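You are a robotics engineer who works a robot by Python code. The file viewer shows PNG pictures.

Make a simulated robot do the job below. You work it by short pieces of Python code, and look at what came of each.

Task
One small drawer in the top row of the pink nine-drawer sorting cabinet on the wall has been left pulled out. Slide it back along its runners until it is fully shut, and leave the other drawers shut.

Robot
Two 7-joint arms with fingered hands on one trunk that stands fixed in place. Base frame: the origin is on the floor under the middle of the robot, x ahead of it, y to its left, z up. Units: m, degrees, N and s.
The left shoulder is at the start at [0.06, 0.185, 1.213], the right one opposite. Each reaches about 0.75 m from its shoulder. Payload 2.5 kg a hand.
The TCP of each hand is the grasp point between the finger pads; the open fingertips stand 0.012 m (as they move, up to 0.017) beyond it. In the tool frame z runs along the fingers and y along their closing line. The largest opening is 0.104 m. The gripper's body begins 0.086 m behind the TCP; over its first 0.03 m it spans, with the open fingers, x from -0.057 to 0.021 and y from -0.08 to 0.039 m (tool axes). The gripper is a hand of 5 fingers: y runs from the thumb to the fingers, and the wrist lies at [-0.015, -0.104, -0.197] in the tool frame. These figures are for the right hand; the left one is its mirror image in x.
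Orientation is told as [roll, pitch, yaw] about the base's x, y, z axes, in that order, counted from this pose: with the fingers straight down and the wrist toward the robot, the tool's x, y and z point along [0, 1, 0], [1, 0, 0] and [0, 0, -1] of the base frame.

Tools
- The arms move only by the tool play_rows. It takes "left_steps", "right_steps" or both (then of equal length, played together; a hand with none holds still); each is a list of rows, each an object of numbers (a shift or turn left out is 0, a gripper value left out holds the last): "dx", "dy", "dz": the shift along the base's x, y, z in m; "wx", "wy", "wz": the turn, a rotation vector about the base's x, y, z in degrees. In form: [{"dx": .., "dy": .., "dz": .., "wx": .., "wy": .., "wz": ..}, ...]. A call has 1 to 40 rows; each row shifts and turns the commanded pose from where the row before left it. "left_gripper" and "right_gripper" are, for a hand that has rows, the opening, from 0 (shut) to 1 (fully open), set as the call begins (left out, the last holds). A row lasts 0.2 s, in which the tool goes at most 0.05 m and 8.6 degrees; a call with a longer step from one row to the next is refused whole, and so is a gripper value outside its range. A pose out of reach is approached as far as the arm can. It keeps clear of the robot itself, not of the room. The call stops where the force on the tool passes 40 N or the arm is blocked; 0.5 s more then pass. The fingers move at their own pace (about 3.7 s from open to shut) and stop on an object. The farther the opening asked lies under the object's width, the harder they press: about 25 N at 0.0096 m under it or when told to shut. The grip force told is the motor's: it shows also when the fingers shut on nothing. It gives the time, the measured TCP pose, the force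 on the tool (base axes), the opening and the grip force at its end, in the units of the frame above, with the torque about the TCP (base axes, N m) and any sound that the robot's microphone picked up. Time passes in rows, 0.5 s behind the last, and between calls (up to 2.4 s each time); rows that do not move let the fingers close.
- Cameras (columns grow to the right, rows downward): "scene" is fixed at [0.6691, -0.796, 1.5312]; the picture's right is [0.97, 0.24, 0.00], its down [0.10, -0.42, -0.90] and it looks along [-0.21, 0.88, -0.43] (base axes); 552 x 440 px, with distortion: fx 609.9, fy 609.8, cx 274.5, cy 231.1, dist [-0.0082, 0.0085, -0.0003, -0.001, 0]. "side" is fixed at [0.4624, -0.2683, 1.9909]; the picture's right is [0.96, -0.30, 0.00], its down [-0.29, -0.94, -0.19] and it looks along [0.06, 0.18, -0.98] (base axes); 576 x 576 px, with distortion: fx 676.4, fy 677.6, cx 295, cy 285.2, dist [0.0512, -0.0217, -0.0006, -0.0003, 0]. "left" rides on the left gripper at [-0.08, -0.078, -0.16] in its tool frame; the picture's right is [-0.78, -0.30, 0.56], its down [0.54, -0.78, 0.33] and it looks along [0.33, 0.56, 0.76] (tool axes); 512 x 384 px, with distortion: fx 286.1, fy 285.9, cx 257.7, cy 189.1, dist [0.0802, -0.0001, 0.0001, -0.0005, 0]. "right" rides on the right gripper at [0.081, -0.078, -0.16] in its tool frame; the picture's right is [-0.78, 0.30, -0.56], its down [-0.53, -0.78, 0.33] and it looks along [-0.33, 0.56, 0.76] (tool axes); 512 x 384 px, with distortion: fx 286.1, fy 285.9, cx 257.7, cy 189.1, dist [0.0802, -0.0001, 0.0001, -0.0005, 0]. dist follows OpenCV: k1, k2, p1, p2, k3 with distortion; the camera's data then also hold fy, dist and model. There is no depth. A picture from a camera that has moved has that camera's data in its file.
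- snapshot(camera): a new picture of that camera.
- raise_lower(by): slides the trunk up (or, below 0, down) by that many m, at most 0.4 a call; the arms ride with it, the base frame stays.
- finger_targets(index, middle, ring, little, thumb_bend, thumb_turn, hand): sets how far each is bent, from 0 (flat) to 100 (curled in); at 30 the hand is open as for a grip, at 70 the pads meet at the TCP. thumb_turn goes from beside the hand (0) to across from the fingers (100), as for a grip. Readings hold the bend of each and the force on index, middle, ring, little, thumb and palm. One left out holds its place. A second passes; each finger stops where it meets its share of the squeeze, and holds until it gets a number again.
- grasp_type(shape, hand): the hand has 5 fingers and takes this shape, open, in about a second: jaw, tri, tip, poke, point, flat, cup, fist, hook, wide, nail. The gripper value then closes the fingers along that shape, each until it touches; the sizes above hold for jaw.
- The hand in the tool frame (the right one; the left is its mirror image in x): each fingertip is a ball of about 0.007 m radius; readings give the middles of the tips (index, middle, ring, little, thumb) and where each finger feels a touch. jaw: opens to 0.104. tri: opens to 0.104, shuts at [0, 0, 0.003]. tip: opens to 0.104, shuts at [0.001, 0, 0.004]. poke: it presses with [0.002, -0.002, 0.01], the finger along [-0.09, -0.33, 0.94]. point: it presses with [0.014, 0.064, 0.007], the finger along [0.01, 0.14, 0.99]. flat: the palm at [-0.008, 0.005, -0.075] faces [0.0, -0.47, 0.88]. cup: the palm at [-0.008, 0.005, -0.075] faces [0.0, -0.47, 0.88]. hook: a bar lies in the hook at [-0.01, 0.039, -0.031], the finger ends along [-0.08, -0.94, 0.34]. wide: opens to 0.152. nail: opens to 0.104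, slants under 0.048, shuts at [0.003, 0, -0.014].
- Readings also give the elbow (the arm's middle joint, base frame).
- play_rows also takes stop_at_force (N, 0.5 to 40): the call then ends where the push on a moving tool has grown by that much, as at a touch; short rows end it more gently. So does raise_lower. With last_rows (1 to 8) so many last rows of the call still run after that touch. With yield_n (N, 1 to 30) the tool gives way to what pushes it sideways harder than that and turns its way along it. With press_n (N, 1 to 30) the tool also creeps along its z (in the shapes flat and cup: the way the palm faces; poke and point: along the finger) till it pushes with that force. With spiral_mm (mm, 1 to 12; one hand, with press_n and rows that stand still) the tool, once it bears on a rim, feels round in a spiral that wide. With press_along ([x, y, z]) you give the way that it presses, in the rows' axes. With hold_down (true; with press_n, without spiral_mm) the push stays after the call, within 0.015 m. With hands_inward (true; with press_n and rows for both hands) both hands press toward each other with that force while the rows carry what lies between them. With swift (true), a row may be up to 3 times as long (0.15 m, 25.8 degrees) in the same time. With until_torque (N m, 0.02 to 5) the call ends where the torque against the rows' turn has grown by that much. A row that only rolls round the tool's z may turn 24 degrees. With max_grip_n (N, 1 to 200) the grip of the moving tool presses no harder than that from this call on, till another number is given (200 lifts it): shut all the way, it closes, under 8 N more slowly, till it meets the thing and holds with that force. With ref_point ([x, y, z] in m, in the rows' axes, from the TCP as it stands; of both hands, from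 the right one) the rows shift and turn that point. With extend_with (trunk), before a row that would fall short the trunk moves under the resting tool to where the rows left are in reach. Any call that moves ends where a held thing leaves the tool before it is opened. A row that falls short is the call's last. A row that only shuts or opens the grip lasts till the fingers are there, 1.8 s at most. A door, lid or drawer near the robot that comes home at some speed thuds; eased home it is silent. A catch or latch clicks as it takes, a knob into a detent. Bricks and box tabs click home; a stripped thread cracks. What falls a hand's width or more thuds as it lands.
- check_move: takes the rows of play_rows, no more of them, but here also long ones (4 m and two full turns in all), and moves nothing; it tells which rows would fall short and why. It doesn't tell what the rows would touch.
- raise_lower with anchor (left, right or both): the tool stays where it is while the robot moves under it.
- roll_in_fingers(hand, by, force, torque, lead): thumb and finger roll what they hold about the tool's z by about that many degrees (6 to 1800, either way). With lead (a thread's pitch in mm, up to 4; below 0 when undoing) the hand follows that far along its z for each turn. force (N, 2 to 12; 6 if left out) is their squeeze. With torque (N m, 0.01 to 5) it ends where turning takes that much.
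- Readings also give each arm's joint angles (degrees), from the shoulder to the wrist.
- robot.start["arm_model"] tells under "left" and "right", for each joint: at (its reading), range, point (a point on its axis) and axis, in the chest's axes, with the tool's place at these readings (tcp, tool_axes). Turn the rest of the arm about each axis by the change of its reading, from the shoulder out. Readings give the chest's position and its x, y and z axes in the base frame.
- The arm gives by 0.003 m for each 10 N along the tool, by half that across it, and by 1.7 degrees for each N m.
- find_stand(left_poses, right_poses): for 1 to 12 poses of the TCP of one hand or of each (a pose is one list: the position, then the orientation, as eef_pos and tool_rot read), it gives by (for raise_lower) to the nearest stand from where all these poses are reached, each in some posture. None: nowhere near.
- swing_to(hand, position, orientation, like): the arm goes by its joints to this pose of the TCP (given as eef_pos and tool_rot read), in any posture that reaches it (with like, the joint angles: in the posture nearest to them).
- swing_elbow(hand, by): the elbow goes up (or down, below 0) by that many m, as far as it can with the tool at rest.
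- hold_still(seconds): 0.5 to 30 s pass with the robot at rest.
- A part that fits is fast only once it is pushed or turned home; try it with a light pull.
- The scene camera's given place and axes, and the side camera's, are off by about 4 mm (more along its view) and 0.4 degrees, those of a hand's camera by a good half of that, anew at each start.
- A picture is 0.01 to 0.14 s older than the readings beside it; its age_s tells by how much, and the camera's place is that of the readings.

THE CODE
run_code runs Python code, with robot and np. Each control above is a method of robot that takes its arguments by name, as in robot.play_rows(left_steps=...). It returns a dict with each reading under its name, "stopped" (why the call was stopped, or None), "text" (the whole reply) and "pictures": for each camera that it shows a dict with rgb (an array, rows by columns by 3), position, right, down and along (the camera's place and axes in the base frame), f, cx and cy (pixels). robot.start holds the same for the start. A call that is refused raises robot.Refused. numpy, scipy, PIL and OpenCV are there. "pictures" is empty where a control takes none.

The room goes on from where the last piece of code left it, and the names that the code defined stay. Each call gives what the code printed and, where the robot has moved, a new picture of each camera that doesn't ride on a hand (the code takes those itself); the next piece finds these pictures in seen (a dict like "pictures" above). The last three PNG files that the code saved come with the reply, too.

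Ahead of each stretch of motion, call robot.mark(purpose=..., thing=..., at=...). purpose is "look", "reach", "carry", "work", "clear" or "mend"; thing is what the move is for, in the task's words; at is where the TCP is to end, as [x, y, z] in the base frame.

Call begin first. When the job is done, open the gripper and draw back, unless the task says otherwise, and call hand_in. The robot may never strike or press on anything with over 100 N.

Request:
begin()

```text
The code runs in /workdir/runs/start0.
time: 0.0
left_eef_pos: [0.3239, 0.0206, 1.3542]
left_tool_rot: [0.0, 0.1, 0.0]
left_wrist_force: [0.1, -0.5, -0.5]
left_wrist_torque: [-0.02, 0.01, 0.01]
left_grip_width: 0.1039
left_grasp_force: 0.0
left_shape: jaw
left_bend: [30.0, 30.0, 30.0, 30.0, 30.0, 97.0]
left_finger forces: [0.0, 0.0, 0.1, 0.0, 0.0, 0.0]
left_fingertips: [[-0.0063, 0.0584, 0.0031], [0.0106, 0.0586, 0.005], [0.0278, 0.0606, 0.0004], [0.0429, 0.0574, -0.0191], [0.0003, -0.0587, 0.0023]]
left_joint angles: [144.5, 20.5, -75.4, 89.6, 107.3, -110.1, 74.4]
left_elbow: [0.206, 0.2608, 1.4307]
right_eef_pos: [0.2604, -0.28, 1.2866]
right_tool_rot: [0.1, 0.1, 0.0]
right_wrist_force: [-0.1, 1.1, 1.5]
right_wrist_torque: [0.02, 0.0, 0.0]
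right_grip_width: 0.1038
right_grasp_force: 0.0
right_shape: jaw
right_bend: [30.0, 30.0, 30.0, 30.0, 30.0, 97.0]
right_finger forces: [0.0, 0.0, 0.1, 0.0, 0.0, 0.0]
right_fingertips: [[0.0062, 0.058, 0.0026], [-0.0106, 0.0589, 0.0038], [-0.0281, 0.0592, -0.0002], [-0.0423, 0.0576, -0.0194], [0.0004, -0.059, 0.0017]]
right_joint angles: [34.3, 115.3, 25.3, 117.2, -57.4, 96.3, -144.7]
right_elbow: [0.0031, -0.4266, 1.325]
trunk travel left (down, up): [-0.768, 0.082]
chest position: [0.0017, -0.0021, 1.2135]
chest axes: [[1.0, -0.0004, -0.0019], [0.0004, 1.0, 0.0014], [0.0019, -0.0014, 1.0]]
at 0 s; pictures: scene, side
```

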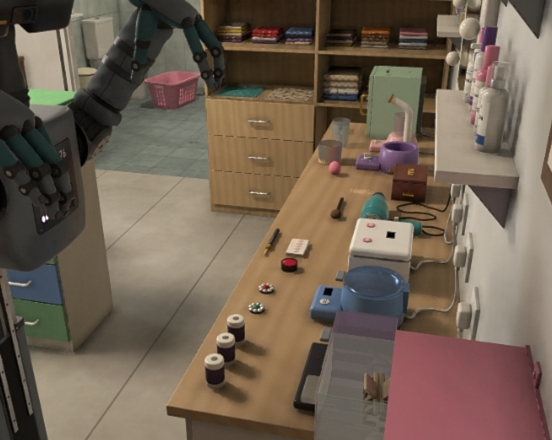

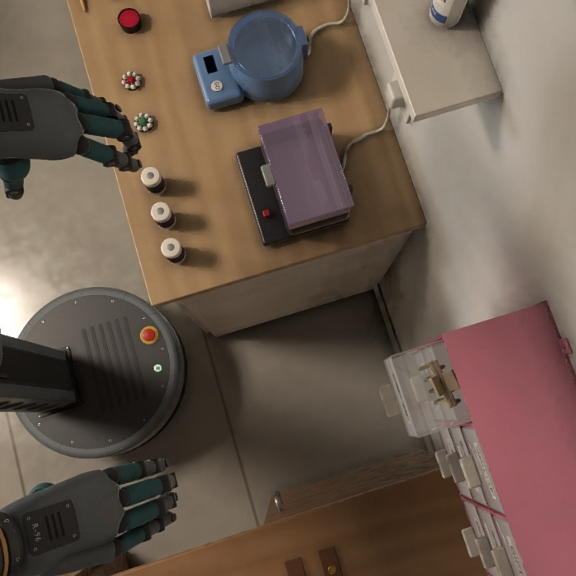

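```python
from PIL import Image
import cv2
S=robot.start
print(S.keys())
print(S['arm_model'])
P={}
for c in ['scene','side','left','right']:
    r=robot.snapshot(camera=c)
    P[c]=r['pictures'][c]
    print(c,{k:v for k,v in P[c].items() if k!='rgb'})
def crop(p,box,s,name):
    im=Image.fromarray(np.asarray(p['rgb']).astype(np.uint8)).crop(box)
    im=im.resize((im.width*s,im.height*s),Image.BICUBIC); im.save(name)
crop(P['side'],(356,280,576,576),4,'a.png')
crop(P['scene'],(280,290,552,440),4,'b.png')
Image.fromarray(np.hstack([P['left']['rgb'],P['right']['rgb']])).save('c.png')
```

```text
dict_keys(['stopped', 'text', 'time', 'left_eef_pos', 'left_tool_rot', 'left_wrist_force', 'left_wrist_torque', 'left_grip_width', 'left_grasp_force', 'left_shape', 'left_bend', 'left_finger forces', 'left_fingertips', 'left_joint angles', 'left_elbow', 'right_eef_pos', 'right_tool_rot', 'right_wrist_force', 'right_wrist_torque', 'right_grip_width', 'right_grasp_force', 'right_shape', 'right_bend', 'right_finger forces', 'right_fingertips', 'right_joint angles', 'right_elbow', 'trunk travel left (down, up)', 'chest position', 'chest axes', 'pictures', 'arm_model'])
{'left': {'at': [144.55, 20.46, -75.43, 89.6, 107.33, -110.05, 74.39], 'range': [[-66.0, 170.0], [-23.0, 147.0], [-147.0, 147.0], [2.0, 144.0], [-164.0, 164.0], [-115.0, 115.0], [-172.0, 172.0]], 'point': [[0.0577, 0.1265, -0.0001], [0.0577, 0.1867, -0.0002], [0.1016, 0.2151, 0.0617], [0.2039, 0.2632, 0.2145], [0.2143, 0.1966, 0.2646], [0.2133, 0.0399, 0.3389], [0.2465, 0.0398, 0.295]], 'axis': [[0.0, -1.0, 0.0014], [-0.8157, 0.0008, 0.5785], [-0.542, -0.3507, -0.7637], [0.8403, -0.2364, -0.4878], [0.0057, 0.9037, -0.4281], [-0.7678, -0.2703, -0.5809], [-0.6038, 0.002, 0.7971]], 'slides': [False, False, False, False, False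, False, False], 'tcp': [0.3182, 0.0244, 0.1419], 'tool_axes': [[0.0001, 1.0, -0.0024], [1.0, -0.0001, 0.0025], [0.0025, -0.0024, -1.0]]}, 'right': {'at': [34.34, 115.28, 25.25, 117.17, -57.39, 96.34, -144.65], 'range': [[-66.0, 170.0], [-23.0, 147.0], [-147.0, 147.0], [2.0, 144.0], [-164.0, 164.0], [-115.0, 115.0], [-172.0, 172.0]], 'point': [[0.0577, -0.1231, 0.0002], [0.0577, -0.1833, 0.0003], [0.0382, -0.2565, 0.0289], [0.0031, -0.4237, 0.1123], [0.0509, -0.3911, 0.1732], [0.1514, -0.2913, 0.2732], [0.1846, -0.2914, 0.2294]], 'axis': [[0.0, -1.0, 0.0014], [-0.8246, -0.0008, -0.5657], [-0.2415, -0.9038, 0.3533], [-0.8144, 0.3868, 0.4326], [0.5797, 0.5757, 0.5766], [-0.4609, 0.8152, -0.3507], [0.6039, -0.0014, -0.7971]], 'slides': [False, False, False, False, False, False, False], 'tcp': [0.2564, -0.2766, 0.0762], 'tool_axes': [[0.0003, 1.0, -0.0016], [1.0, -0.0003, 0.0026], [0.0026, -0.0016, -1.0]]}}
scene {'position': array([ 0.6691, -0.796 ,  1.5312]), 'right': array([0.9716, 0.2368, 0.    ]), 'down': array([ 0.1028, -0.422 , -0.9008]), 'along': array([-0.2133,  0.8751, -0.4343]), 'f': 609.9, 'cx': 274.5, 'cy': 231.1, 'fy': 609.8, 'dist': array([-0.0082,  0.0085, -0.0003, -0.001 ,  0.    ]), 'model': 'radial', 'age_s': 0.029}
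side {'position': array([ 0.4624, -0.2683,  1.9909]), 'right': array([ 0.9554, -0.2953,  0.    ]), 'down': array([-0.2898, -0.9376, -0.1922]), 'along': array([ 0.0568,  0.1837, -0.9813]), 'f': 676.4, 'cx': 295.0, 'cy': 285.2, 'fy': 677.6, 'dist': array([ 0.0512, -0.0217, -0.0006, -0.0003,  0.    ]), 'model': 'radial', 'age_s': 0.027}
left {'position': array([ 0.2468, -0.0591,  1.5146]), 'right': array([-0.2977, -0.7756, -0.5566]), 'down': array([-0.7768,  0.5356, -0.3309]), 'along': array([ 0.5548,  0.3339, -0.7621]), 'f': 286.1, 'cx': 257.7, 'cy': 189.1, 'fy': 285.9, 'dist': array([ 0.0802, -0.0001,  0.0001, -0.0005,  0.    ]), 'model': 'radial', 'age_s': 0.042}
right {'position': array([ 0.1839, -0.2009,  1.4476]), 'right': array([ 0.2953, -0.7772,  0.5556]), 'down': array([-0.7778, -0.5333, -0.3327]), 'along': array([ 0.5549, -0.3338, -0.762 ]), 'f': 286.1, 'cx': 257.7, 'cy': 189.1, 'fy': 285.9, 'dist': array([ 0.0802, -0.0001,  0.0001, -0.0005,  0.    ]), 'model': 'radial', 'age_s': 0.033}
at 0 s; pictures: a.png, b.png, c.png
```

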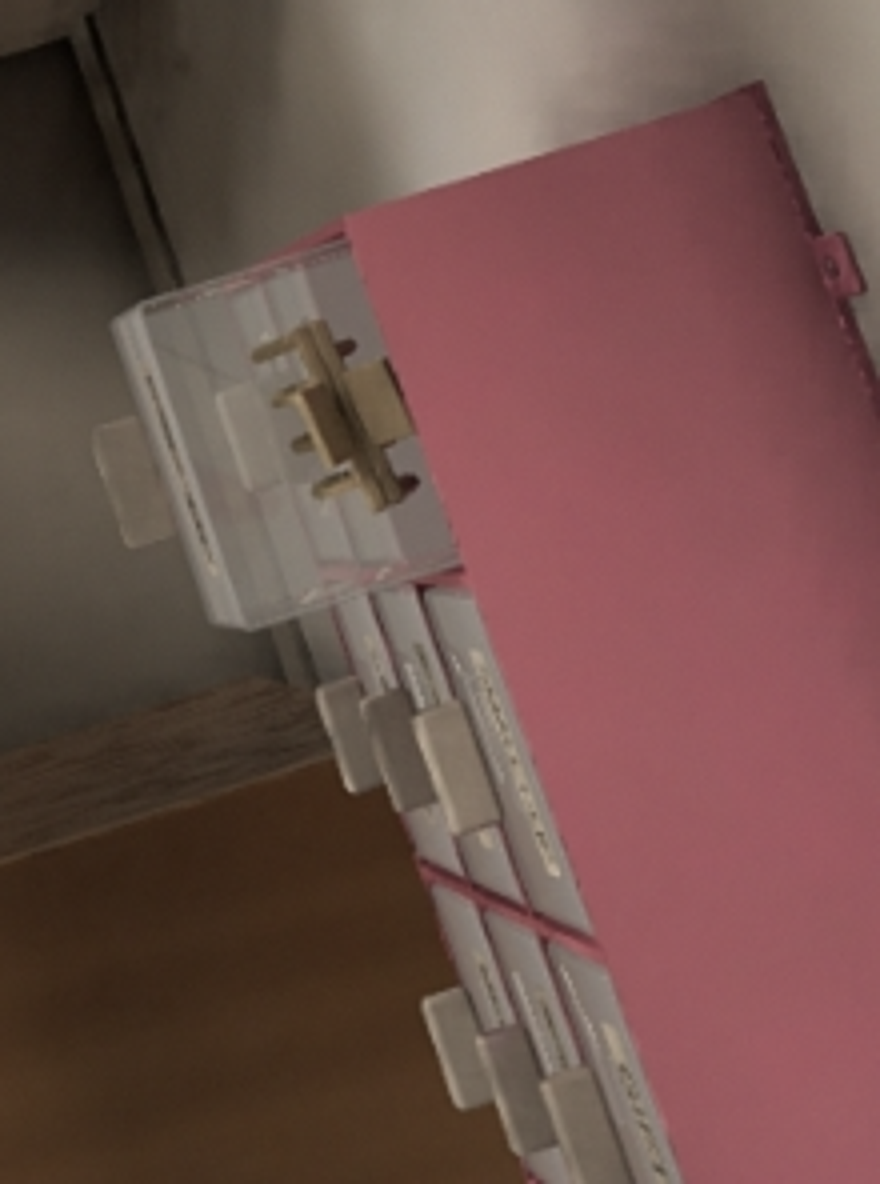

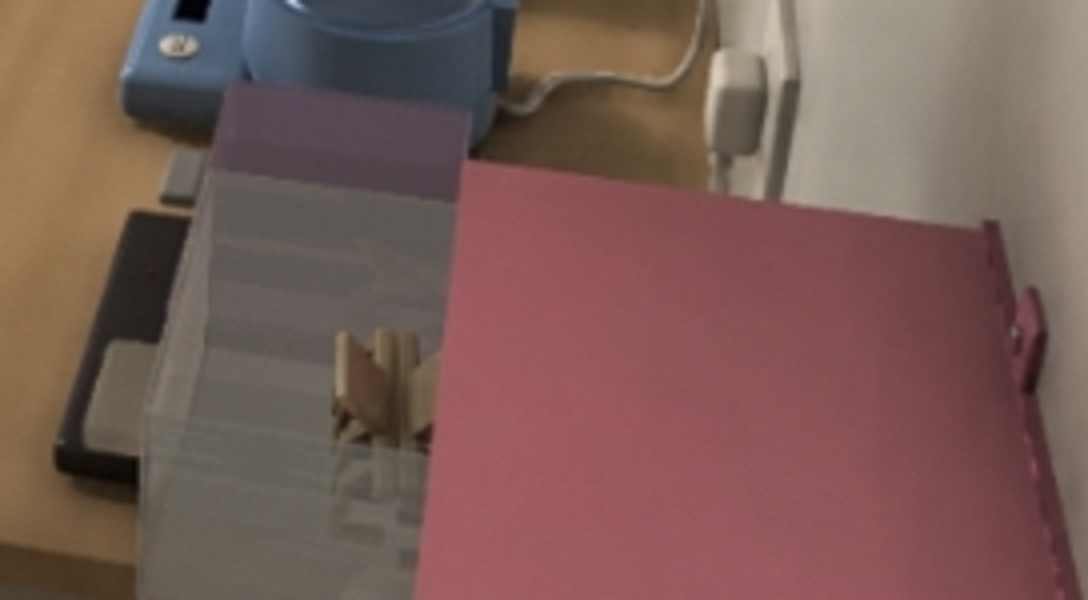

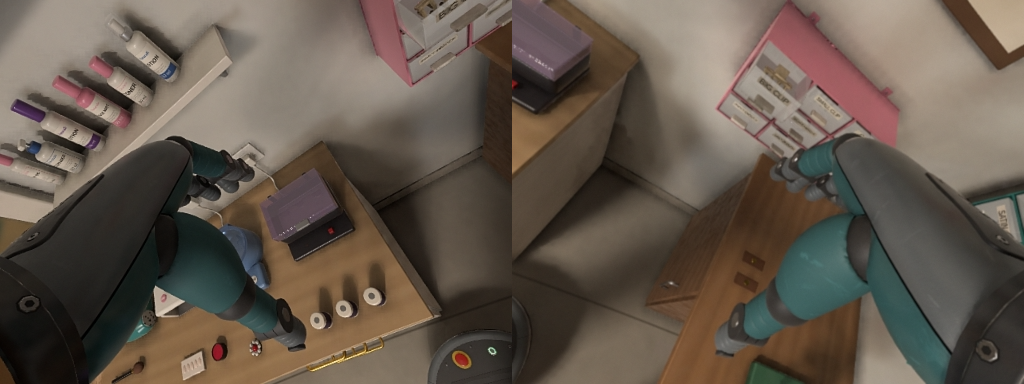

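```python
def ray(p,uv):
    K=np.array([[p['f'],0,p['cx']],[0,p.get('fy',p['f']),p['cy']],[0,0,1]])
    n=cv2.undistortPoints(np.array([[uv]],float),K,np.array(p['dist']))[0,0]
    d=n[0]*p['right']+n[1]*p['down']+p['along']
    return np.array(p['position']),d/np.linalg.norm(d)
def tri(obs):
    A=np.zeros((3,3));b=np.zeros(3);rs=[]
    for p,uv in obs:
        o,d=ray(p,uv);M=np.eye(3)-np.outer(d,d);A+=M;b+=M@o;rs.append((o,M))
    x=np.linalg.solve(A,b)
    return x.round(4),[round(float(np.linalg.norm(M@(x-o))),4) for o,M in rs]
def proj(p,X):
    X=np.atleast_2d(np.array(X,float))-p['position']
    c=np.stack([X@p['right'],X@p['down'],X@p['along']],1)
    K=np.array([[p['f'],0,p['cx']],[0,p.get('fy',p['f']),p['cy']],[0,0,1]])
    return cv2.projectPoints(c,np.zeros(3),np.zeros(3),K,np.array(p['dist']))[0][:,0]
def onp(p,uv,ax,v):
    o,d=ray(p,uv);return (o+d*(v-o[ax])/d[ax]).round(4)
sd=lambda x,y:(356+(x+.5)/4-.5,280+(y+.5)/4-.5)
sc=lambda x,y:(280+(x+.5)/4-.5,290+(y+.5)/4-.5)
for n,a,b in [('cab top front left',(344,216),(464,159)),('cab top back left',(762,80),(998,221)),('drawer front top left',(140,303),(213,168)),('drawer front top right',(248,630),(148,408)),('handle left tip',(94,428),(106,340)),('handle right tip',(130,549),(82,448)),('screw',(831,268),(1016,336))]:
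    print(n,tri([(P['side'],sd(*a)),(P['scene'],sc(*b))]))
crop(P['right'],(190,0,400,170),5,'a.png')
crop(P['left'],(350,0,512,110),6,'b.png')
crop(P['scene'],(290,310,410,440),8,'c.png')
```

```text
cab top front left (array([ 0.668 , -0.2234,  1.1431]), [0.0013, 0.0013])
cab top back left (array([ 0.807 , -0.2213,  1.1448]), [0.0015, 0.0015])
drawer front top left (array([ 0.5997, -0.23  ,  1.1333]), [0.0012, 0.0012])
drawer front top right (array([ 0.5994, -0.3346,  1.1343]), [0.0007, 0.0007])
handle left tip (array([ 0.5775, -0.2628,  1.0945]), [0.0022, 0.0022])
handle right tip (array([ 0.5779, -0.3028,  1.0902]), [0.0011, 0.0011])
screw (array([ 0.802 , -0.2827,  1.154 ]), [0.0014, 0.0014])
at 0 s; pictures: a.png, b.png, c.png
```

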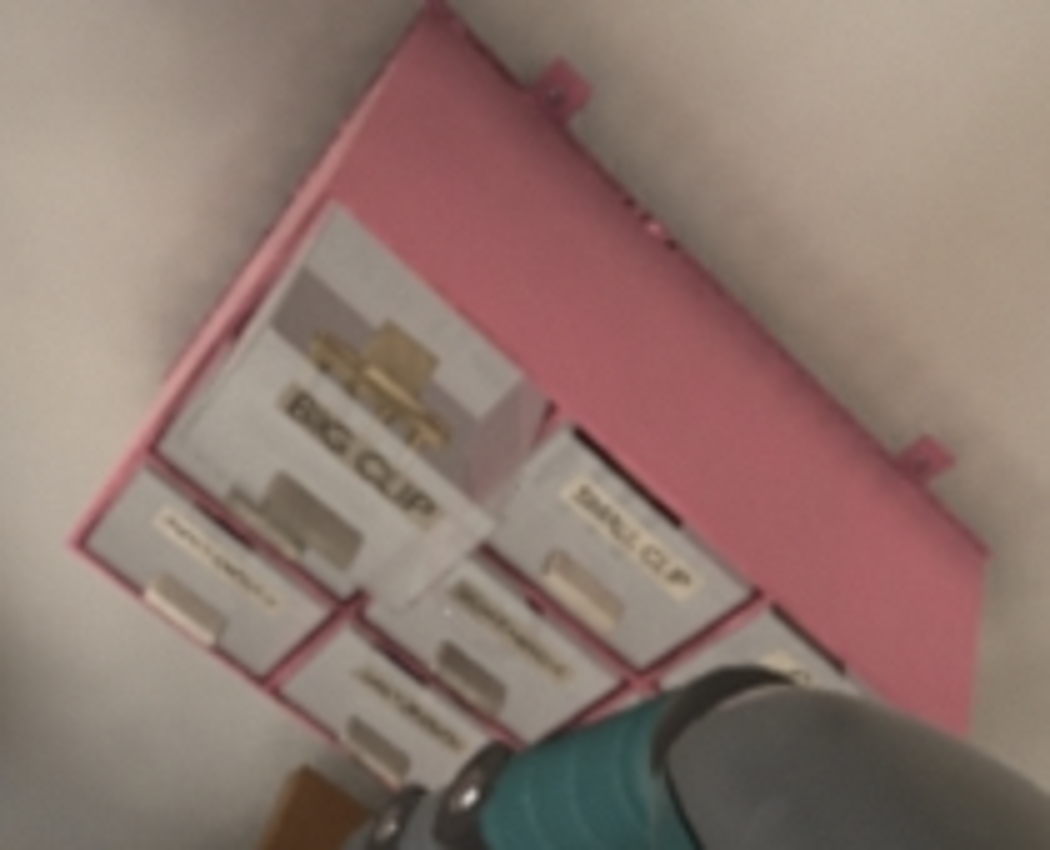

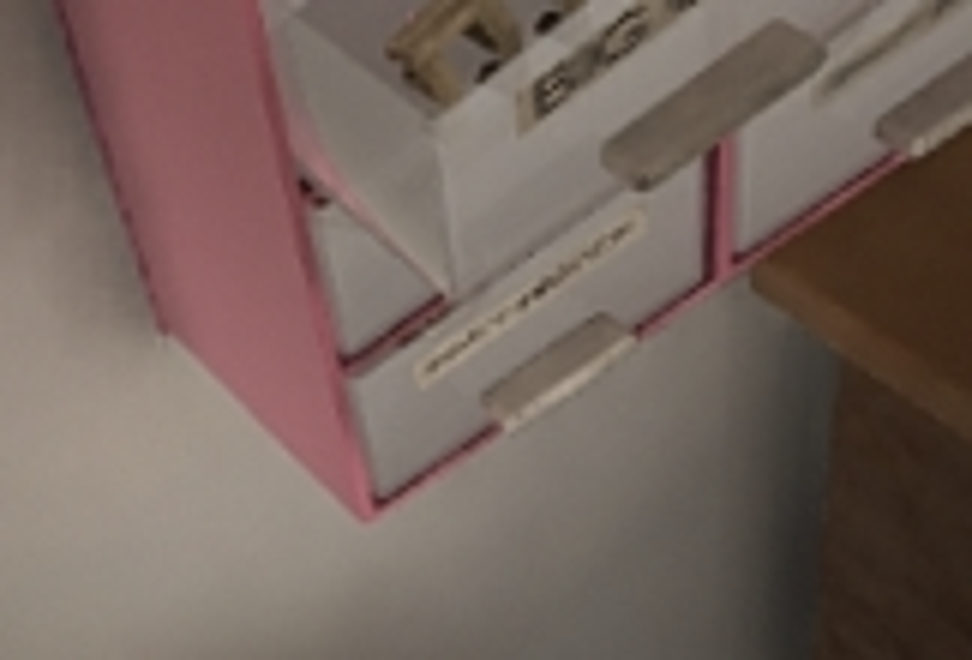

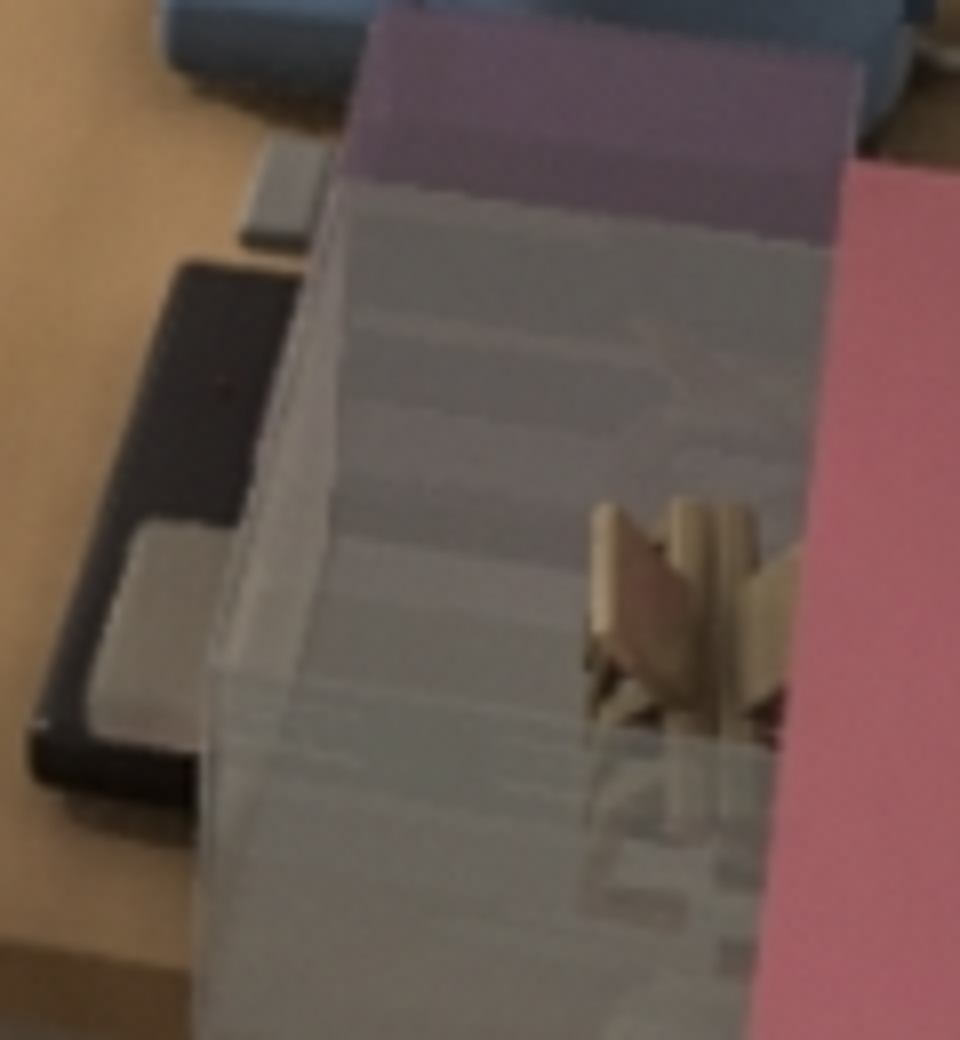

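```python
sc8=lambda x,y:(290+(x+.5)/8-.5,310+(y+.5)/8-.5)
rr=lambda x,y:(190+(x+.5)/5-.5,(y+.5)/5-.5)
ll=lambda x,y:(350+(x+.5)/6-.5,(y+.5)/6-.5)
print('clip',tri([(P['side'],sd(298,388)),(P['scene'],sc8(603,505))]),tri([(P['side'],sd(328,462)),(P['scene'],sc8(598,630))]))
print('clip',tri([(P['side'],sd(298,388)),(P['scene'],sc8(603,505)),(P['right'],rr(368,370))]))
print('drawer bottom left',tri([(P['side'],sd(110,325)),(P['left'],ll(452,298)),(P['right'],rr(160,445))]))
print('drawer top left',tri([(P['side'],sd(140,303)),(P['left'],ll(438,120)),(P['scene'],sc(213,168))]))
print('handle l',tri([(P['side'],sd(94,428)),(P['left'],ll(632,192)),(P['scene'],sc(106,340))]))
print('handle r',tri([(P['side'],sd(130,549)),(P['left'],ll(832,50)),(P['scene'],sc(82,448))]))
print('cab bottom left',tri([(P['right'],rr(70,543)),(P['left'],ll(368,520))]))
for uv in [(344,216),(468,570),(608,960),(684,1180)]: print('front edge',onp(P['side'],sd(*uv),2,1.1435))
for uv in [(464,159),(416,598)]: print('front edge scene',onp(P['scene'],sc(*uv),2,1.1435))
for uv in [(414,716),(456,836),(458,700),(498,820),(542,1078),(94,428),(130,549)]: print('handle',onp(P['side'],sd(*uv),2,1.093))
for uv in [(295,385),(445,510),(425,530),(275,410),(280,472),(362,540),(495,520)]: print('label',onp(P['right'],rr(*uv),0,0.599))
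print(robot.start['text'])
```

```text
clip (array([ 0.6416, -0.2699,  1.1149]), [0.0018, 0.0018]) (array([ 0.6434, -0.2946,  1.1144]), [0.0015, 0.0015])
clip (array([ 0.642 , -0.2719,  1.1193]), [0.0025, 0.0033, 0.0024])
drawer bottom left (array([ 0.6007, -0.2287,  1.074 ]), [0.0032, 0.0056, 0.0035])
drawer top left (array([ 0.6008, -0.2299,  1.1352]), [0.0001, 0.003, 0.0029])
handle l (array([ 0.5792, -0.2609,  1.0951]), [0.0014, 0.005, 0.0046])
handle r (array([ 0.5798, -0.3023,  1.0929]), [0.0011, 0.0047, 0.0038])
cab bottom left (array([ 0.6854, -0.227 ,  0.9055]), [0.0017, 0.0017])
front edge [ 0.6691 -0.2232  1.1435]
front edge [ 0.6686 -0.3365  1.1435]
front edge [ 0.6688 -0.4542  1.1435]
front edge [ 0.668  -0.5171  1.1435]
front edge scene [ 0.6668 -0.2247  1.1435]
front edge scene [ 0.6671 -0.392   1.1435]
handle [ 0.6486 -0.3784  1.093 ]
handle [ 0.6486 -0.4167  1.093 ]
handle [ 0.6637 -0.3778  1.093 ]
handle [ 0.663 -0.416  1.093]
handle [ 0.649  -0.4919  1.093 ]
handle [ 0.5799 -0.2622  1.093 ]
handle [ 0.5786 -0.3024  1.093 ]
label [ 0.599  -0.2509  1.1294]
label [ 0.599  -0.3175  1.1305]
label [ 0.599  -0.3178  1.1183]
label [ 0.599  -0.251   1.1161]
label [ 0.599  -0.2661  1.0966]
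label [ 0.599  -0.3044  1.0965]
label [ 0.599  -0.3324  1.141 ]
time: 0.0
left_eef_pos: [0.3239, 0.0206, 1.3542]
left_tool_rot: [0.0, 0.1, 0.0]
left_wrist_force: [0.1, -0.5, -0.5]
left_wrist_torque: [-0.02, 0.01, 0.01]
left_grip_width: 0.1039
left_grasp_force: 0.0
left_shape: jaw
left_bend: [30.0, 30.0, 30.0, 30.0, 30.0, 97.0]
left_finger forces: [0.0, 0.0, 0.1, 0.0, 0.0, 0.0]
left_fingertips: [[-0.0063, 0.0584, 0.0031], [0.0106, 0.0586, 0.005], [0.0278, 0.0606, 0.0004], [0.0429, 0.0574, -0.0191], [0.0003, -0.0587, 0.0023]]
left_joint angles: [144.5, 20.5, -75.4, 89.6, 107.3, -110.1, 74.4]
left_elbow: [0.206, 0.2608, 1.4307]
right_eef_pos: [0.2604, -0.28, 1.2866]
right_tool_rot: [0.1, 0.1, 0.0]
right_wrist_force: [-0.1, 1.1, 1.5]
right_wrist_torque: [0.02, 0.0, 0.0]
right_grip_width: 0.1038
right_grasp_force: 0.0
right_shape: jaw
right_bend: [30.0, 30.0, 30.0, 30.0, 30.0, 97.0]
right_finger forces: [0.0, 0.0, 0.1, 0.0, 0.0, 0.0]
right_fingertips: [[0.0062, 0.058, 0.0026], [-0.0106, 0.0589, 0.0038], [-0.0281, 0.0592, -0.0002], [-0.0423, 0.0576, -0.0194], [0.0004, -0.059, 0.0017]]
right_joint angles: [34.3, 115.3, 25.3, 117.2, -57.4, 96.3, -144.7]
right_elbow: [0.0031, -0.4266, 1.325]
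trunk travel left (down, up): [-0.768, 0.082]
chest position: [0.0017, -0.0021, 1.2135]
chest axes: [[1.0, -0.0004, -0.0019], [0.0004, 1.0, 0.0014], [0.0019, -0.0014, 1.0]]
at 0 s; pictures: none, as the robot has not moved
```

```python
from scipy.spatial.transform import Rotation as Rot
R0=np.array([[0,1,0],[1,0,0],[0,0,-1]],float).T
def Rof(rpy): return Rot.from_euler('xyz',rpy,degrees=True).as_matrix()@R0
def rows_to(p0,rpy0,p1,rpy1,n):
    t=np.linspace(0,1,n+1);s=np.diff(3*t**2-2*t**3)
    d=np.array(p1)-np.array(p0);w=Rot.from_matrix(Rof(rpy1)@Rof(rpy0).T).as_rotvec(degrees=True)
    return [dict(zip(['dx','dy','dz','wx','wy','wz'],map(float,np.r_[d*k,w*k]))) for k in s]
tipT=np.array([0.014,0.064,0.007])
for th in [45,55,60]:
    rpy=[0,-th,0]
    pre=np.array([0.572,-0.282,1.117])-Rof(rpy)@tipT
    rows=rows_to(S['right_eef_pos'],S['right_tool_rot'],pre,rpy,12)
    print(th,pre,Rof(rpy)@[0.01,0.14,0.99])
    print(robot.check_move(right_steps=rows+[{'dx':0.025}]*4)['text'])
print('wood top corner',tri([(P['left'],ll(752,268)),(P['right'],rr(303,768))]))
```

```text
45 [ 0.52179542 -0.296       1.07669491] [ 0.79903066  0.01       -0.60104076]
every row is in reach
right fingertips at the last pose, as now bent (base frame): [[0.664, -0.289, 1.118], [0.666, -0.306, 1.118], [0.663, -0.323, 1.121], [0.648, -0.338, 1.133], [0.581, -0.295, 1.036]]
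55 [ 0.52955704 -0.296       1.0685893 ] [ 0.89126122  0.01       -0.45315939]
every row is in reach
right fingertips at the last pose, as now bent (base frame): [[0.664, -0.289, 1.116], [0.666, -0.306, 1.116], [0.663, -0.323, 1.119], [0.646, -0.338, 1.128], [0.597, -0.295, 1.021]]
60 [ 0.53393782 -0.296       1.06507437] [ 0.92736515  0.01       -0.37375644]
every row is in reach
right fingertips at the last pose, as now bent (base frame): [[0.665, -0.289, 1.116], [0.666, -0.306, 1.116], [0.663, -0.323, 1.118], [0.645, -0.338, 1.126], [0.606, -0.295, 1.015]]
wood top corner (array([ 0.81  , -0.4385,  0.7284]), [0.0046, 0.0046])
at 0 s; pictures: scene, side
```

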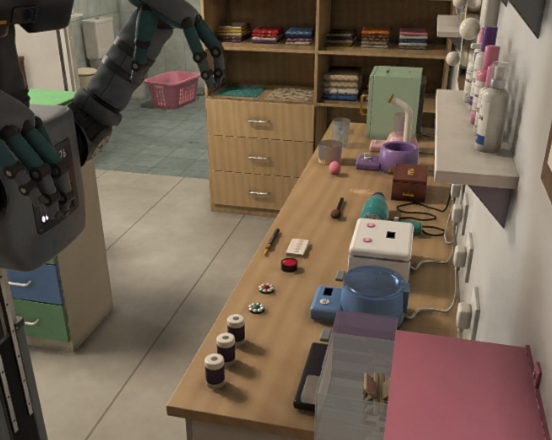

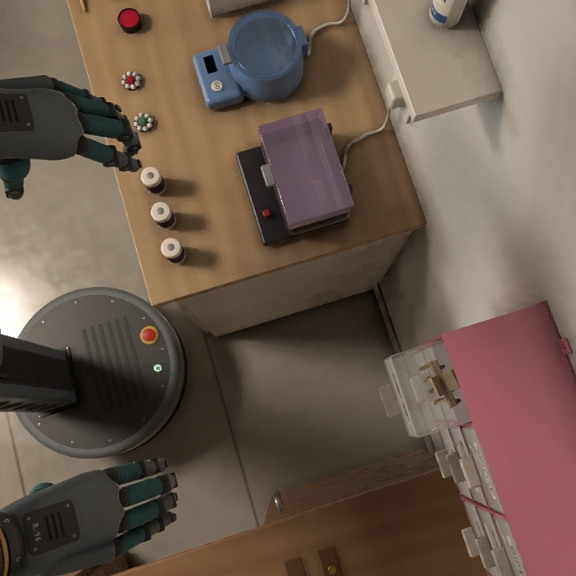

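```python
rpy=[0,-55,0]
pre=np.array([0.575,-0.282,1.116])-Rof(rpy)@tipT
robot.mark(purpose='reach',thing='pulled-out drawer',at=pre.round(4).tolist())
r=robot.grasp_type(shape='point',hand='right')
print(r['right_fingertips'])
tips=pre+np.array(r['right_fingertips'])@Rof(rpy).T
print(tips)
assert tips[:,0].max()<0.582
r=robot.play_rows(right_steps=rows_to(r['right_eef_pos'],r['right_tool_rot'],pre,rpy,12))
print(r['text'])
def tipsB(r): return (np.array(r['right_eef_pos'])+np.array(r['right_fingertips'])@Rof(r['right_tool_rot']).T).round(4)
print(tipsB(r))
Q={c:robot.snapshot(camera=c)['pictures'][c] for c in ['scene','side','right']}
crop(Q['side'],(300,300,540,540),4,'a.png');crop(Q['scene'],(200,270,440,440),4,'b.png');crop(Q['right'],(0,0,512,384),2,'c.png')
```

```text
[[0.014, 0.0611, 0.0008], [-0.0094, -0.0078, -0.052], [-0.0251, -0.0107, -0.0591], [-0.0373, -0.0118, -0.0598], [0.0178, 0.0342, -0.0285]]
[[ 0.56825789 -0.282       1.11718063]
 [ 0.48548724 -0.3054      1.09102589]
 [ 0.47800789 -0.3211      1.09272274]
 [ 0.47680355 -0.3333      1.09222318]
 [ 0.52882752 -0.2782      1.11195123]]
time: 5.2
left_eef_pos: [0.3238, 0.0209, 1.354]
left_tool_rot: [0.1, 0.1, 0.0]
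left_wrist_force: [-0.6, 0.2, -0.4]
left_wrist_torque: [0.0, -0.01, 0.01]
left_grip_width: 0.1039
left_grasp_force: 0.0
left_shape: jaw
left_bend: [30.0, 30.0, 30.0, 30.0, 30.0, 97.0]
left_finger forces: [0.0, 0.0, 0.0, 0.0, 0.1, 0.0]
left_fingertips: [[-0.0063, 0.0584, 0.0031], [0.0106, 0.0586, 0.005], [0.0278, 0.0606, 0.0004], [0.0429, 0.0574, -0.0191], [0.0003, -0.0587, 0.0023]]
left_joint angles: [144.7, 20.4, -75.4, 89.5, 107.5, -110.2, 74.4]
left_elbow: [0.2073, 0.2597, 1.4266]
right_eef_pos: [0.5311, -0.2955, 1.0701]
right_tool_rot: [-0.1, -55.0, -0.1]
right_wrist_force: [0.2, 0.0, -0.5]
right_wrist_torque: [0.02, -0.05, -0.01]
right_grip_width: 0.096
right_grasp_force: 0.0
right_shape: point
right_bend: [29.0, 100.0, 100.0, 100.0, 99.0, 87.0]
right_finger forces: [0.0, 0.0, 0.0, 0.0, 0.0, 0.0]
right_fingertips: [[0.014, 0.0625, -0.0002], [-0.0097, -0.008, -0.0567], [-0.0249, -0.0085, -0.0623], [-0.0368, -0.0098, -0.0669], [0.0177, 0.0306, -0.027]]
right_joint angles: [-0.6, 33.1, 9.7, 120.0, -163.3, 29.0, -161.4]
right_elbow: [0.0788, -0.3336, 0.9899]
right joints allow a turn about the tool's z of: [10.0, -40.0]
trunk travel left (down, up): [-0.768, 0.082]
chest position: [0.0036, -0.0014, 1.2126]
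chest axes: [[1.0, 0.0, -0.0026], [0.0, 1.0, 0.0011], [0.0026, -0.0011, 1.0]]
[[ 0.5668 -0.2816  1.1214]
 [ 0.48   -0.305   1.0961]
 [ 0.4751 -0.3202  1.0989]
 [ 0.4706 -0.3321  1.1005]
 [ 0.5266 -0.2777  1.1106]]
at 5 s; pictures: scene, side, a.png, b.png, c.png
```

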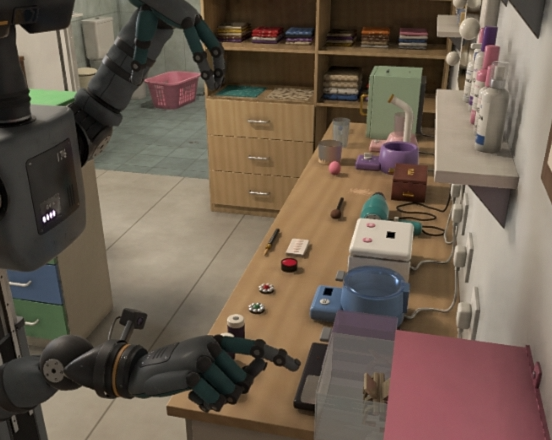

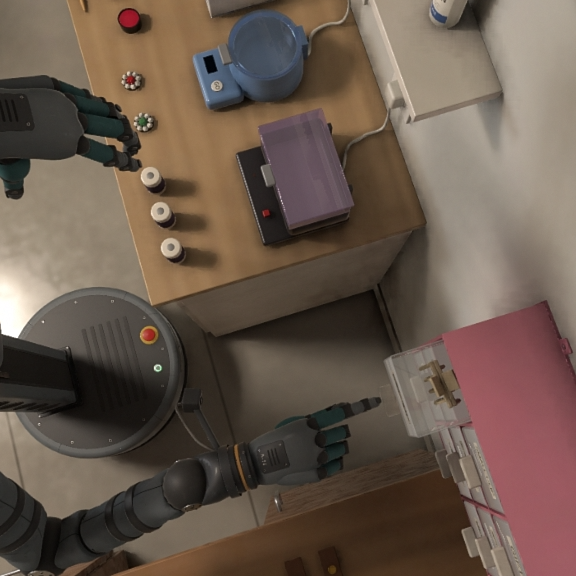

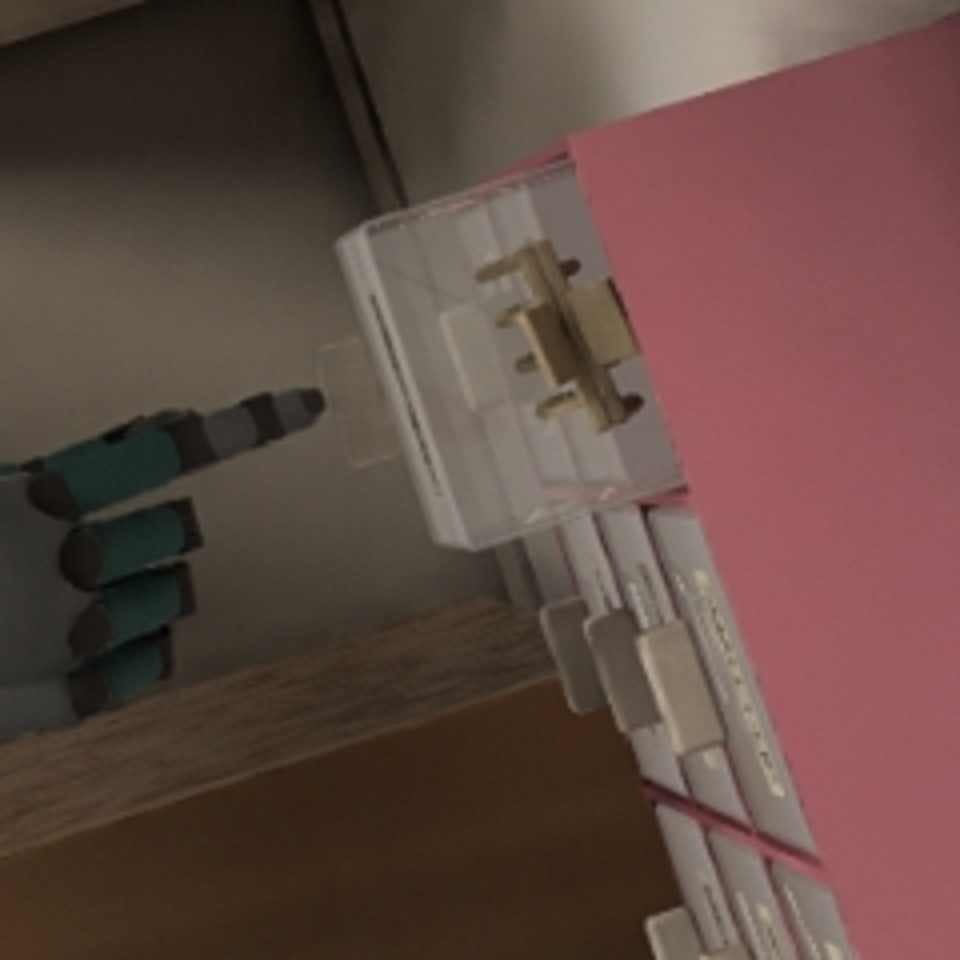

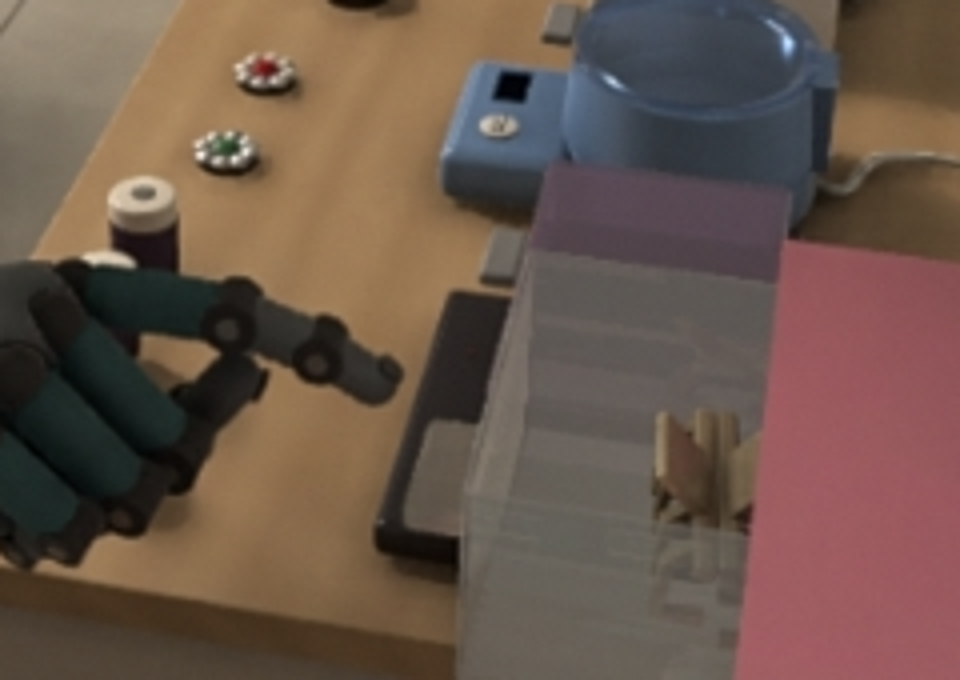

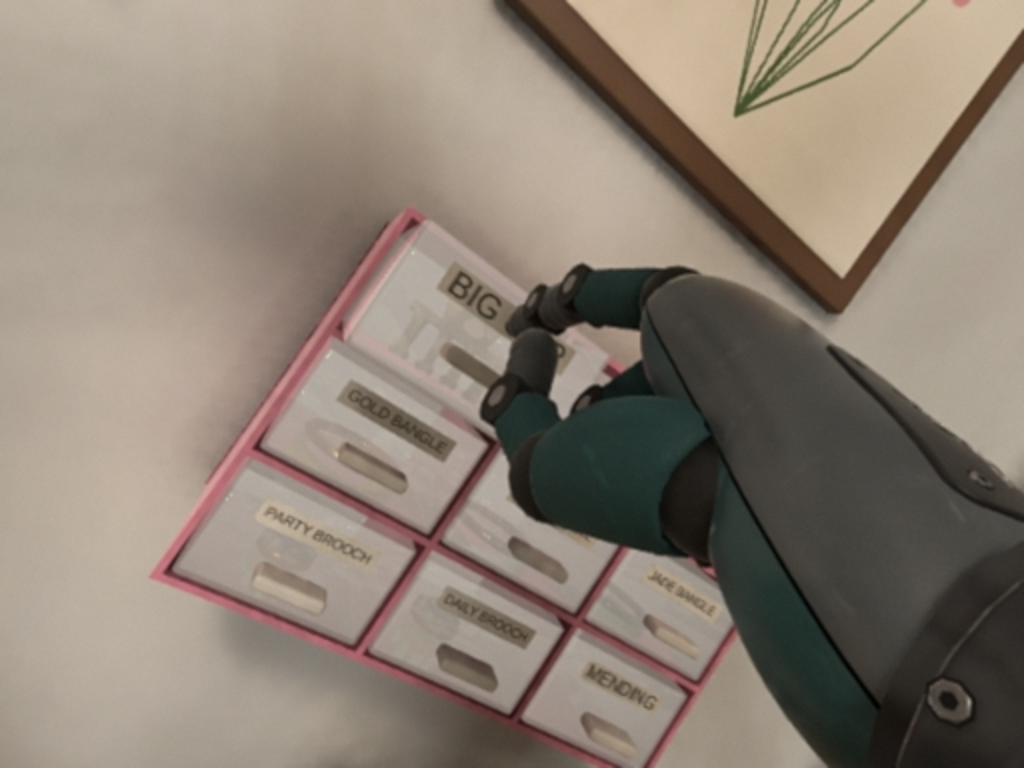

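```python
print(tri([(Q['side'],(300+305/4-.4,300+405/4-.4)),(Q['scene'],(200+378/4-.4,270+382/4-.4))]),tipsB(r)[0])
print(tri([(P['side'],sd(140,303)),(P['scene'],sc(213,168)),(Q['right'],(427/2,220/2))]))
print(tri([(P['side'],sd(344,216)),(P['scene'],sc(464,159)),(Q['right'],(411/2,207/2))]))
print(onp(Q['right'],(343/2,340/2),0,0.6),onp(Q['right'],(443/2,348/2),0,0.58))
```

```text
(array([ 0.5659, -0.2784,  1.1172]), [0.0012, 0.0012]) [ 0.5668 -0.2816  1.1214]
(array([ 0.5996, -0.2311,  1.1347]), [0.0016, 0.0013, 0.0008])
(array([ 0.6676, -0.2252,  1.1452]), [0.0021, 0.0014, 0.0014])
[ 0.6    -0.2312  1.0753] [ 0.58   -0.2628  1.0956]
at 5 s; pictures: none, as the robot has not moved
```

```python
p=np.array(r['right_eef_pos'])
robot.mark(purpose='work',thing='pulled-out drawer',at=(p+[0.096,-0.002,-0.004]).round(4).tolist())
rows=[{'dx':0.005,'dy':-0.0005,'dz':-0.001}]*4+[{'dx':0.005}]*12+[{'dx':0.004},{'dx':0.003}]+[{'dx':0.002}]*7
r=robot.play_rows(right_steps=rows,stop_at_force=6)
print(r['stopped']);print('\n'.join(l for l in r['text'].split('\n') if not l.startswith('left')))
print(tipsB(r))
Q={c:robot.snapshot(camera=c)['pictures'][c] for c in ['scene','side','right']}
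crop(Q['side'],(330,300,570,540),4,'a.png');crop(Q['scene'],(240,270,480,440),4,'b.png');crop(Q['right'],(0,0,512,384),2,'c.png')
```

```text
stopped in row 25 (right hand): the force on the tool changed by as much as was asked; the commanded pose now lies on the row's line, as far along as the tool got
time: 10.8
right_eef_pos: [0.6267, -0.297, 1.0663]
right_tool_rot: [-0.2, -55.2, -0.1]
right_wrist_force: [-3.7, 0.2, 0.0]
right_wrist_torque: [0.01, -0.16, 0.02]
right_grip_width: 0.096
right_grasp_force: 0.0
right_shape: point
right_bend: [30.0, 100.0, 100.0, 100.0, 99.0, 87.0]
right_finger forces: [3.8, 0.0, 0.0, 0.0, 0.0, 0.0]
right_fingertips: [[0.0137, 0.0612, 0.0001], [-0.0097, -0.008, -0.0567], [-0.0249, -0.0085, -0.0623], [-0.0368, -0.0098, -0.0669], [0.0177, 0.0306, -0.027]]
right_touch: [[0.0101, 0.0679, 0.0055], -, -, -, -]
right_joint angles: [21.5, 31.9, -3.8, 95.2, -163.6, 22.3, -163.8]
right_elbow: [0.1634, -0.3251, 1.0082]
right joints allow a turn about the tool's z of: [0.0, -20.0]
trunk travel left (down, up): [-0.768, 0.082]
chest position: [0.0031, -0.0014, 1.2125]
chest axes: [[1.0, 0.0, -0.0022], [0.0, 1.0, 0.0011], [0.0022, -0.0011, 1.0]]
heard: thud
stopped in row 25 (right hand): the force on the tool changed by as much as was asked; the commanded pose now lies on the row's line, as far along as the tool got
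[[ 0.6618 -0.2834  1.1165]
 [ 0.5755 -0.3064  1.0921]
 [ 0.5706 -0.3216  1.0949]
 [ 0.566  -0.3335  1.0965]
 [ 0.6221 -0.2792  1.1068]]
at 11 s; pictures: scene, side, a.png, b.png, c.png
```

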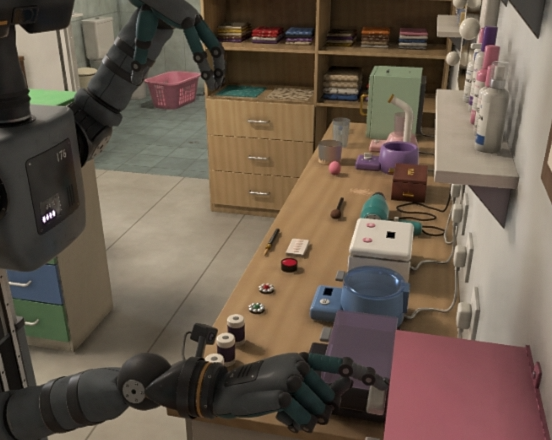

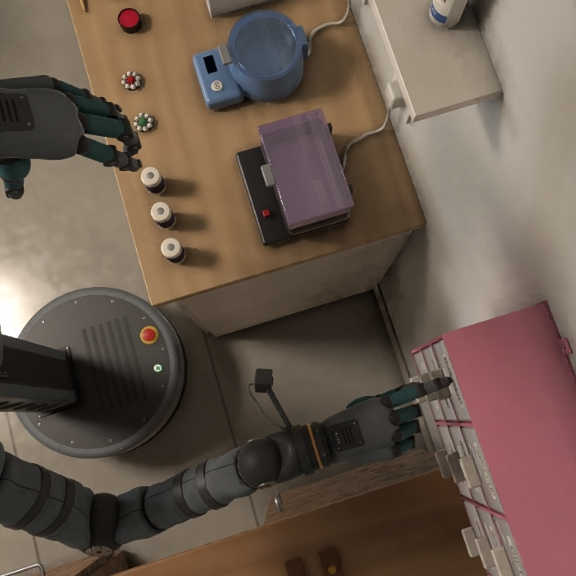

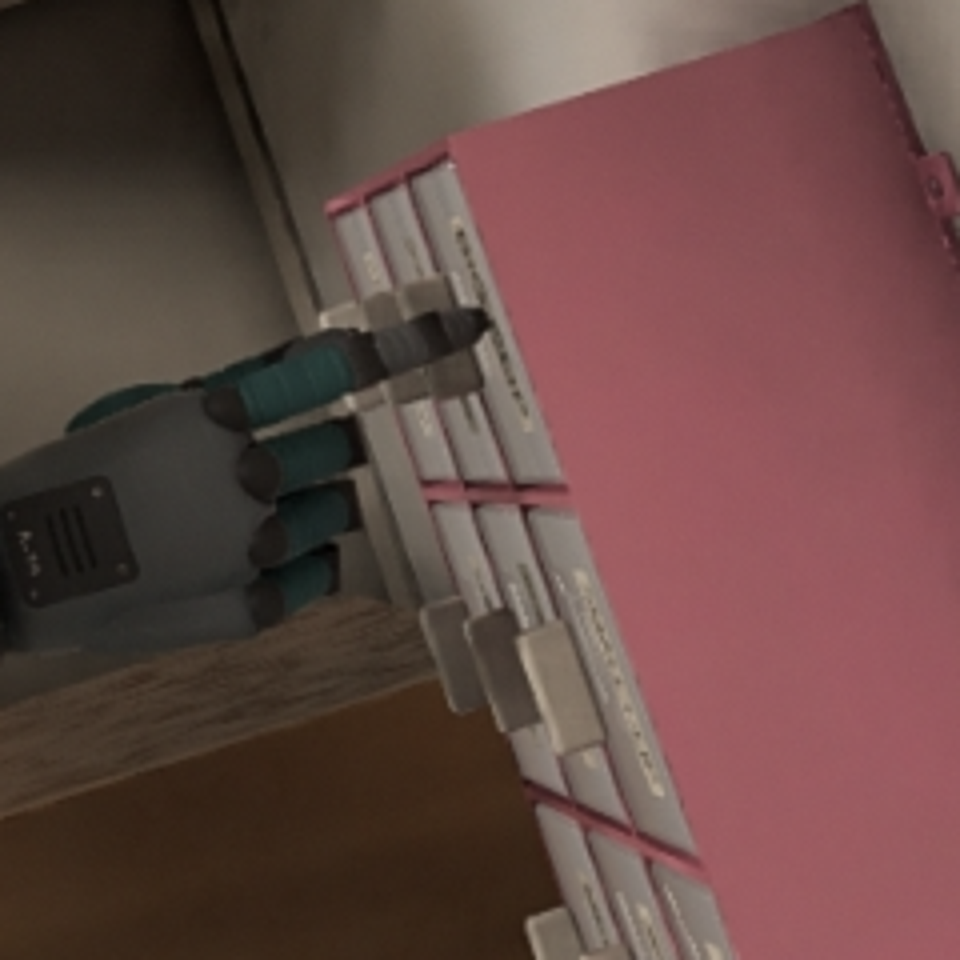

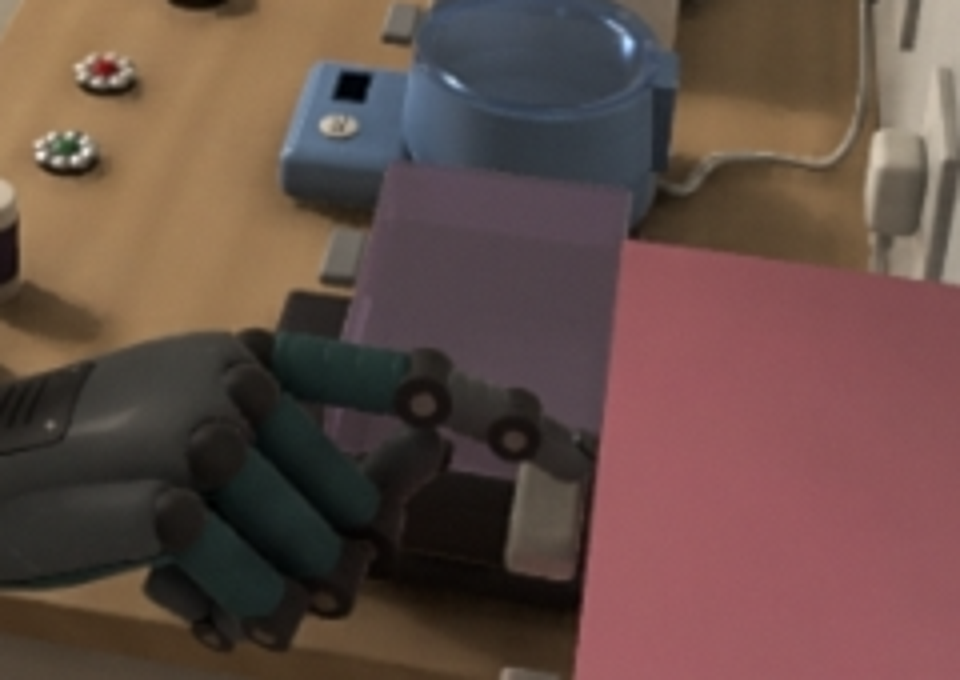

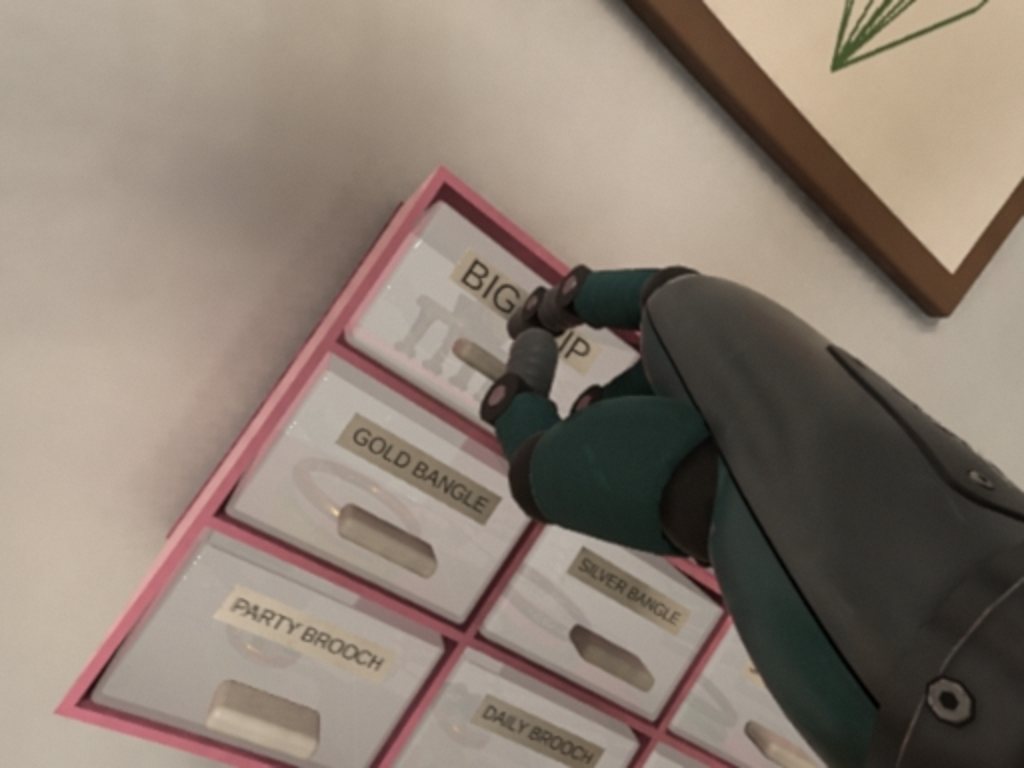

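```python
s2=lambda x,y:(330+(x+.5)/4-.5,300+(y+.5)/4-.5)
for uv in [(402,290),(438,400),(518,636),(560,756),(526,920)]: print(onp(Q['side'],s2(*uv),2,1.093))
for uv in [(458,218),(530,430),(580,572),(658,796)]: print('label',onp(Q['side'],s2(*uv),2,1.12))
c2=lambda x,y:(240+(x+.5)/4-.5,270+(y+.5)/4-.5)
for uv in [(506,565),(501,675)]: print('tab scene',onp(Q['scene'],c2(*uv),2,1.093))
print(robot.check_move(right_steps=[{'dx':-0.03,'dz':0.004}]*5)['text'])
```

```text
[ 0.6499 -0.264   1.093 ]
[ 0.6492 -0.301   1.093 ]
[ 0.6486 -0.3784  1.093 ]
[ 0.6486 -0.4167  1.093 ]
[ 0.6213 -0.4597  1.093 ]
label [ 0.6691 -0.2478  1.12  ]
label [ 0.6681 -0.3172  1.12  ]
label [ 0.668  -0.3625  1.12  ]
label [ 0.6675 -0.4319  1.12  ]
tab scene [ 0.6461 -0.304   1.093 ]
tab scene [ 0.649  -0.3426  1.093 ]
every row is in reach
right fingertips at the last pose, as now bent (base frame): [[0.514, -0.283, 1.135], [0.428, -0.306, 1.112], [0.423, -0.322, 1.113], [0.418, -0.334, 1.115], [0.474, -0.279, 1.126]]
at 11 s; pictures: scene, side
```

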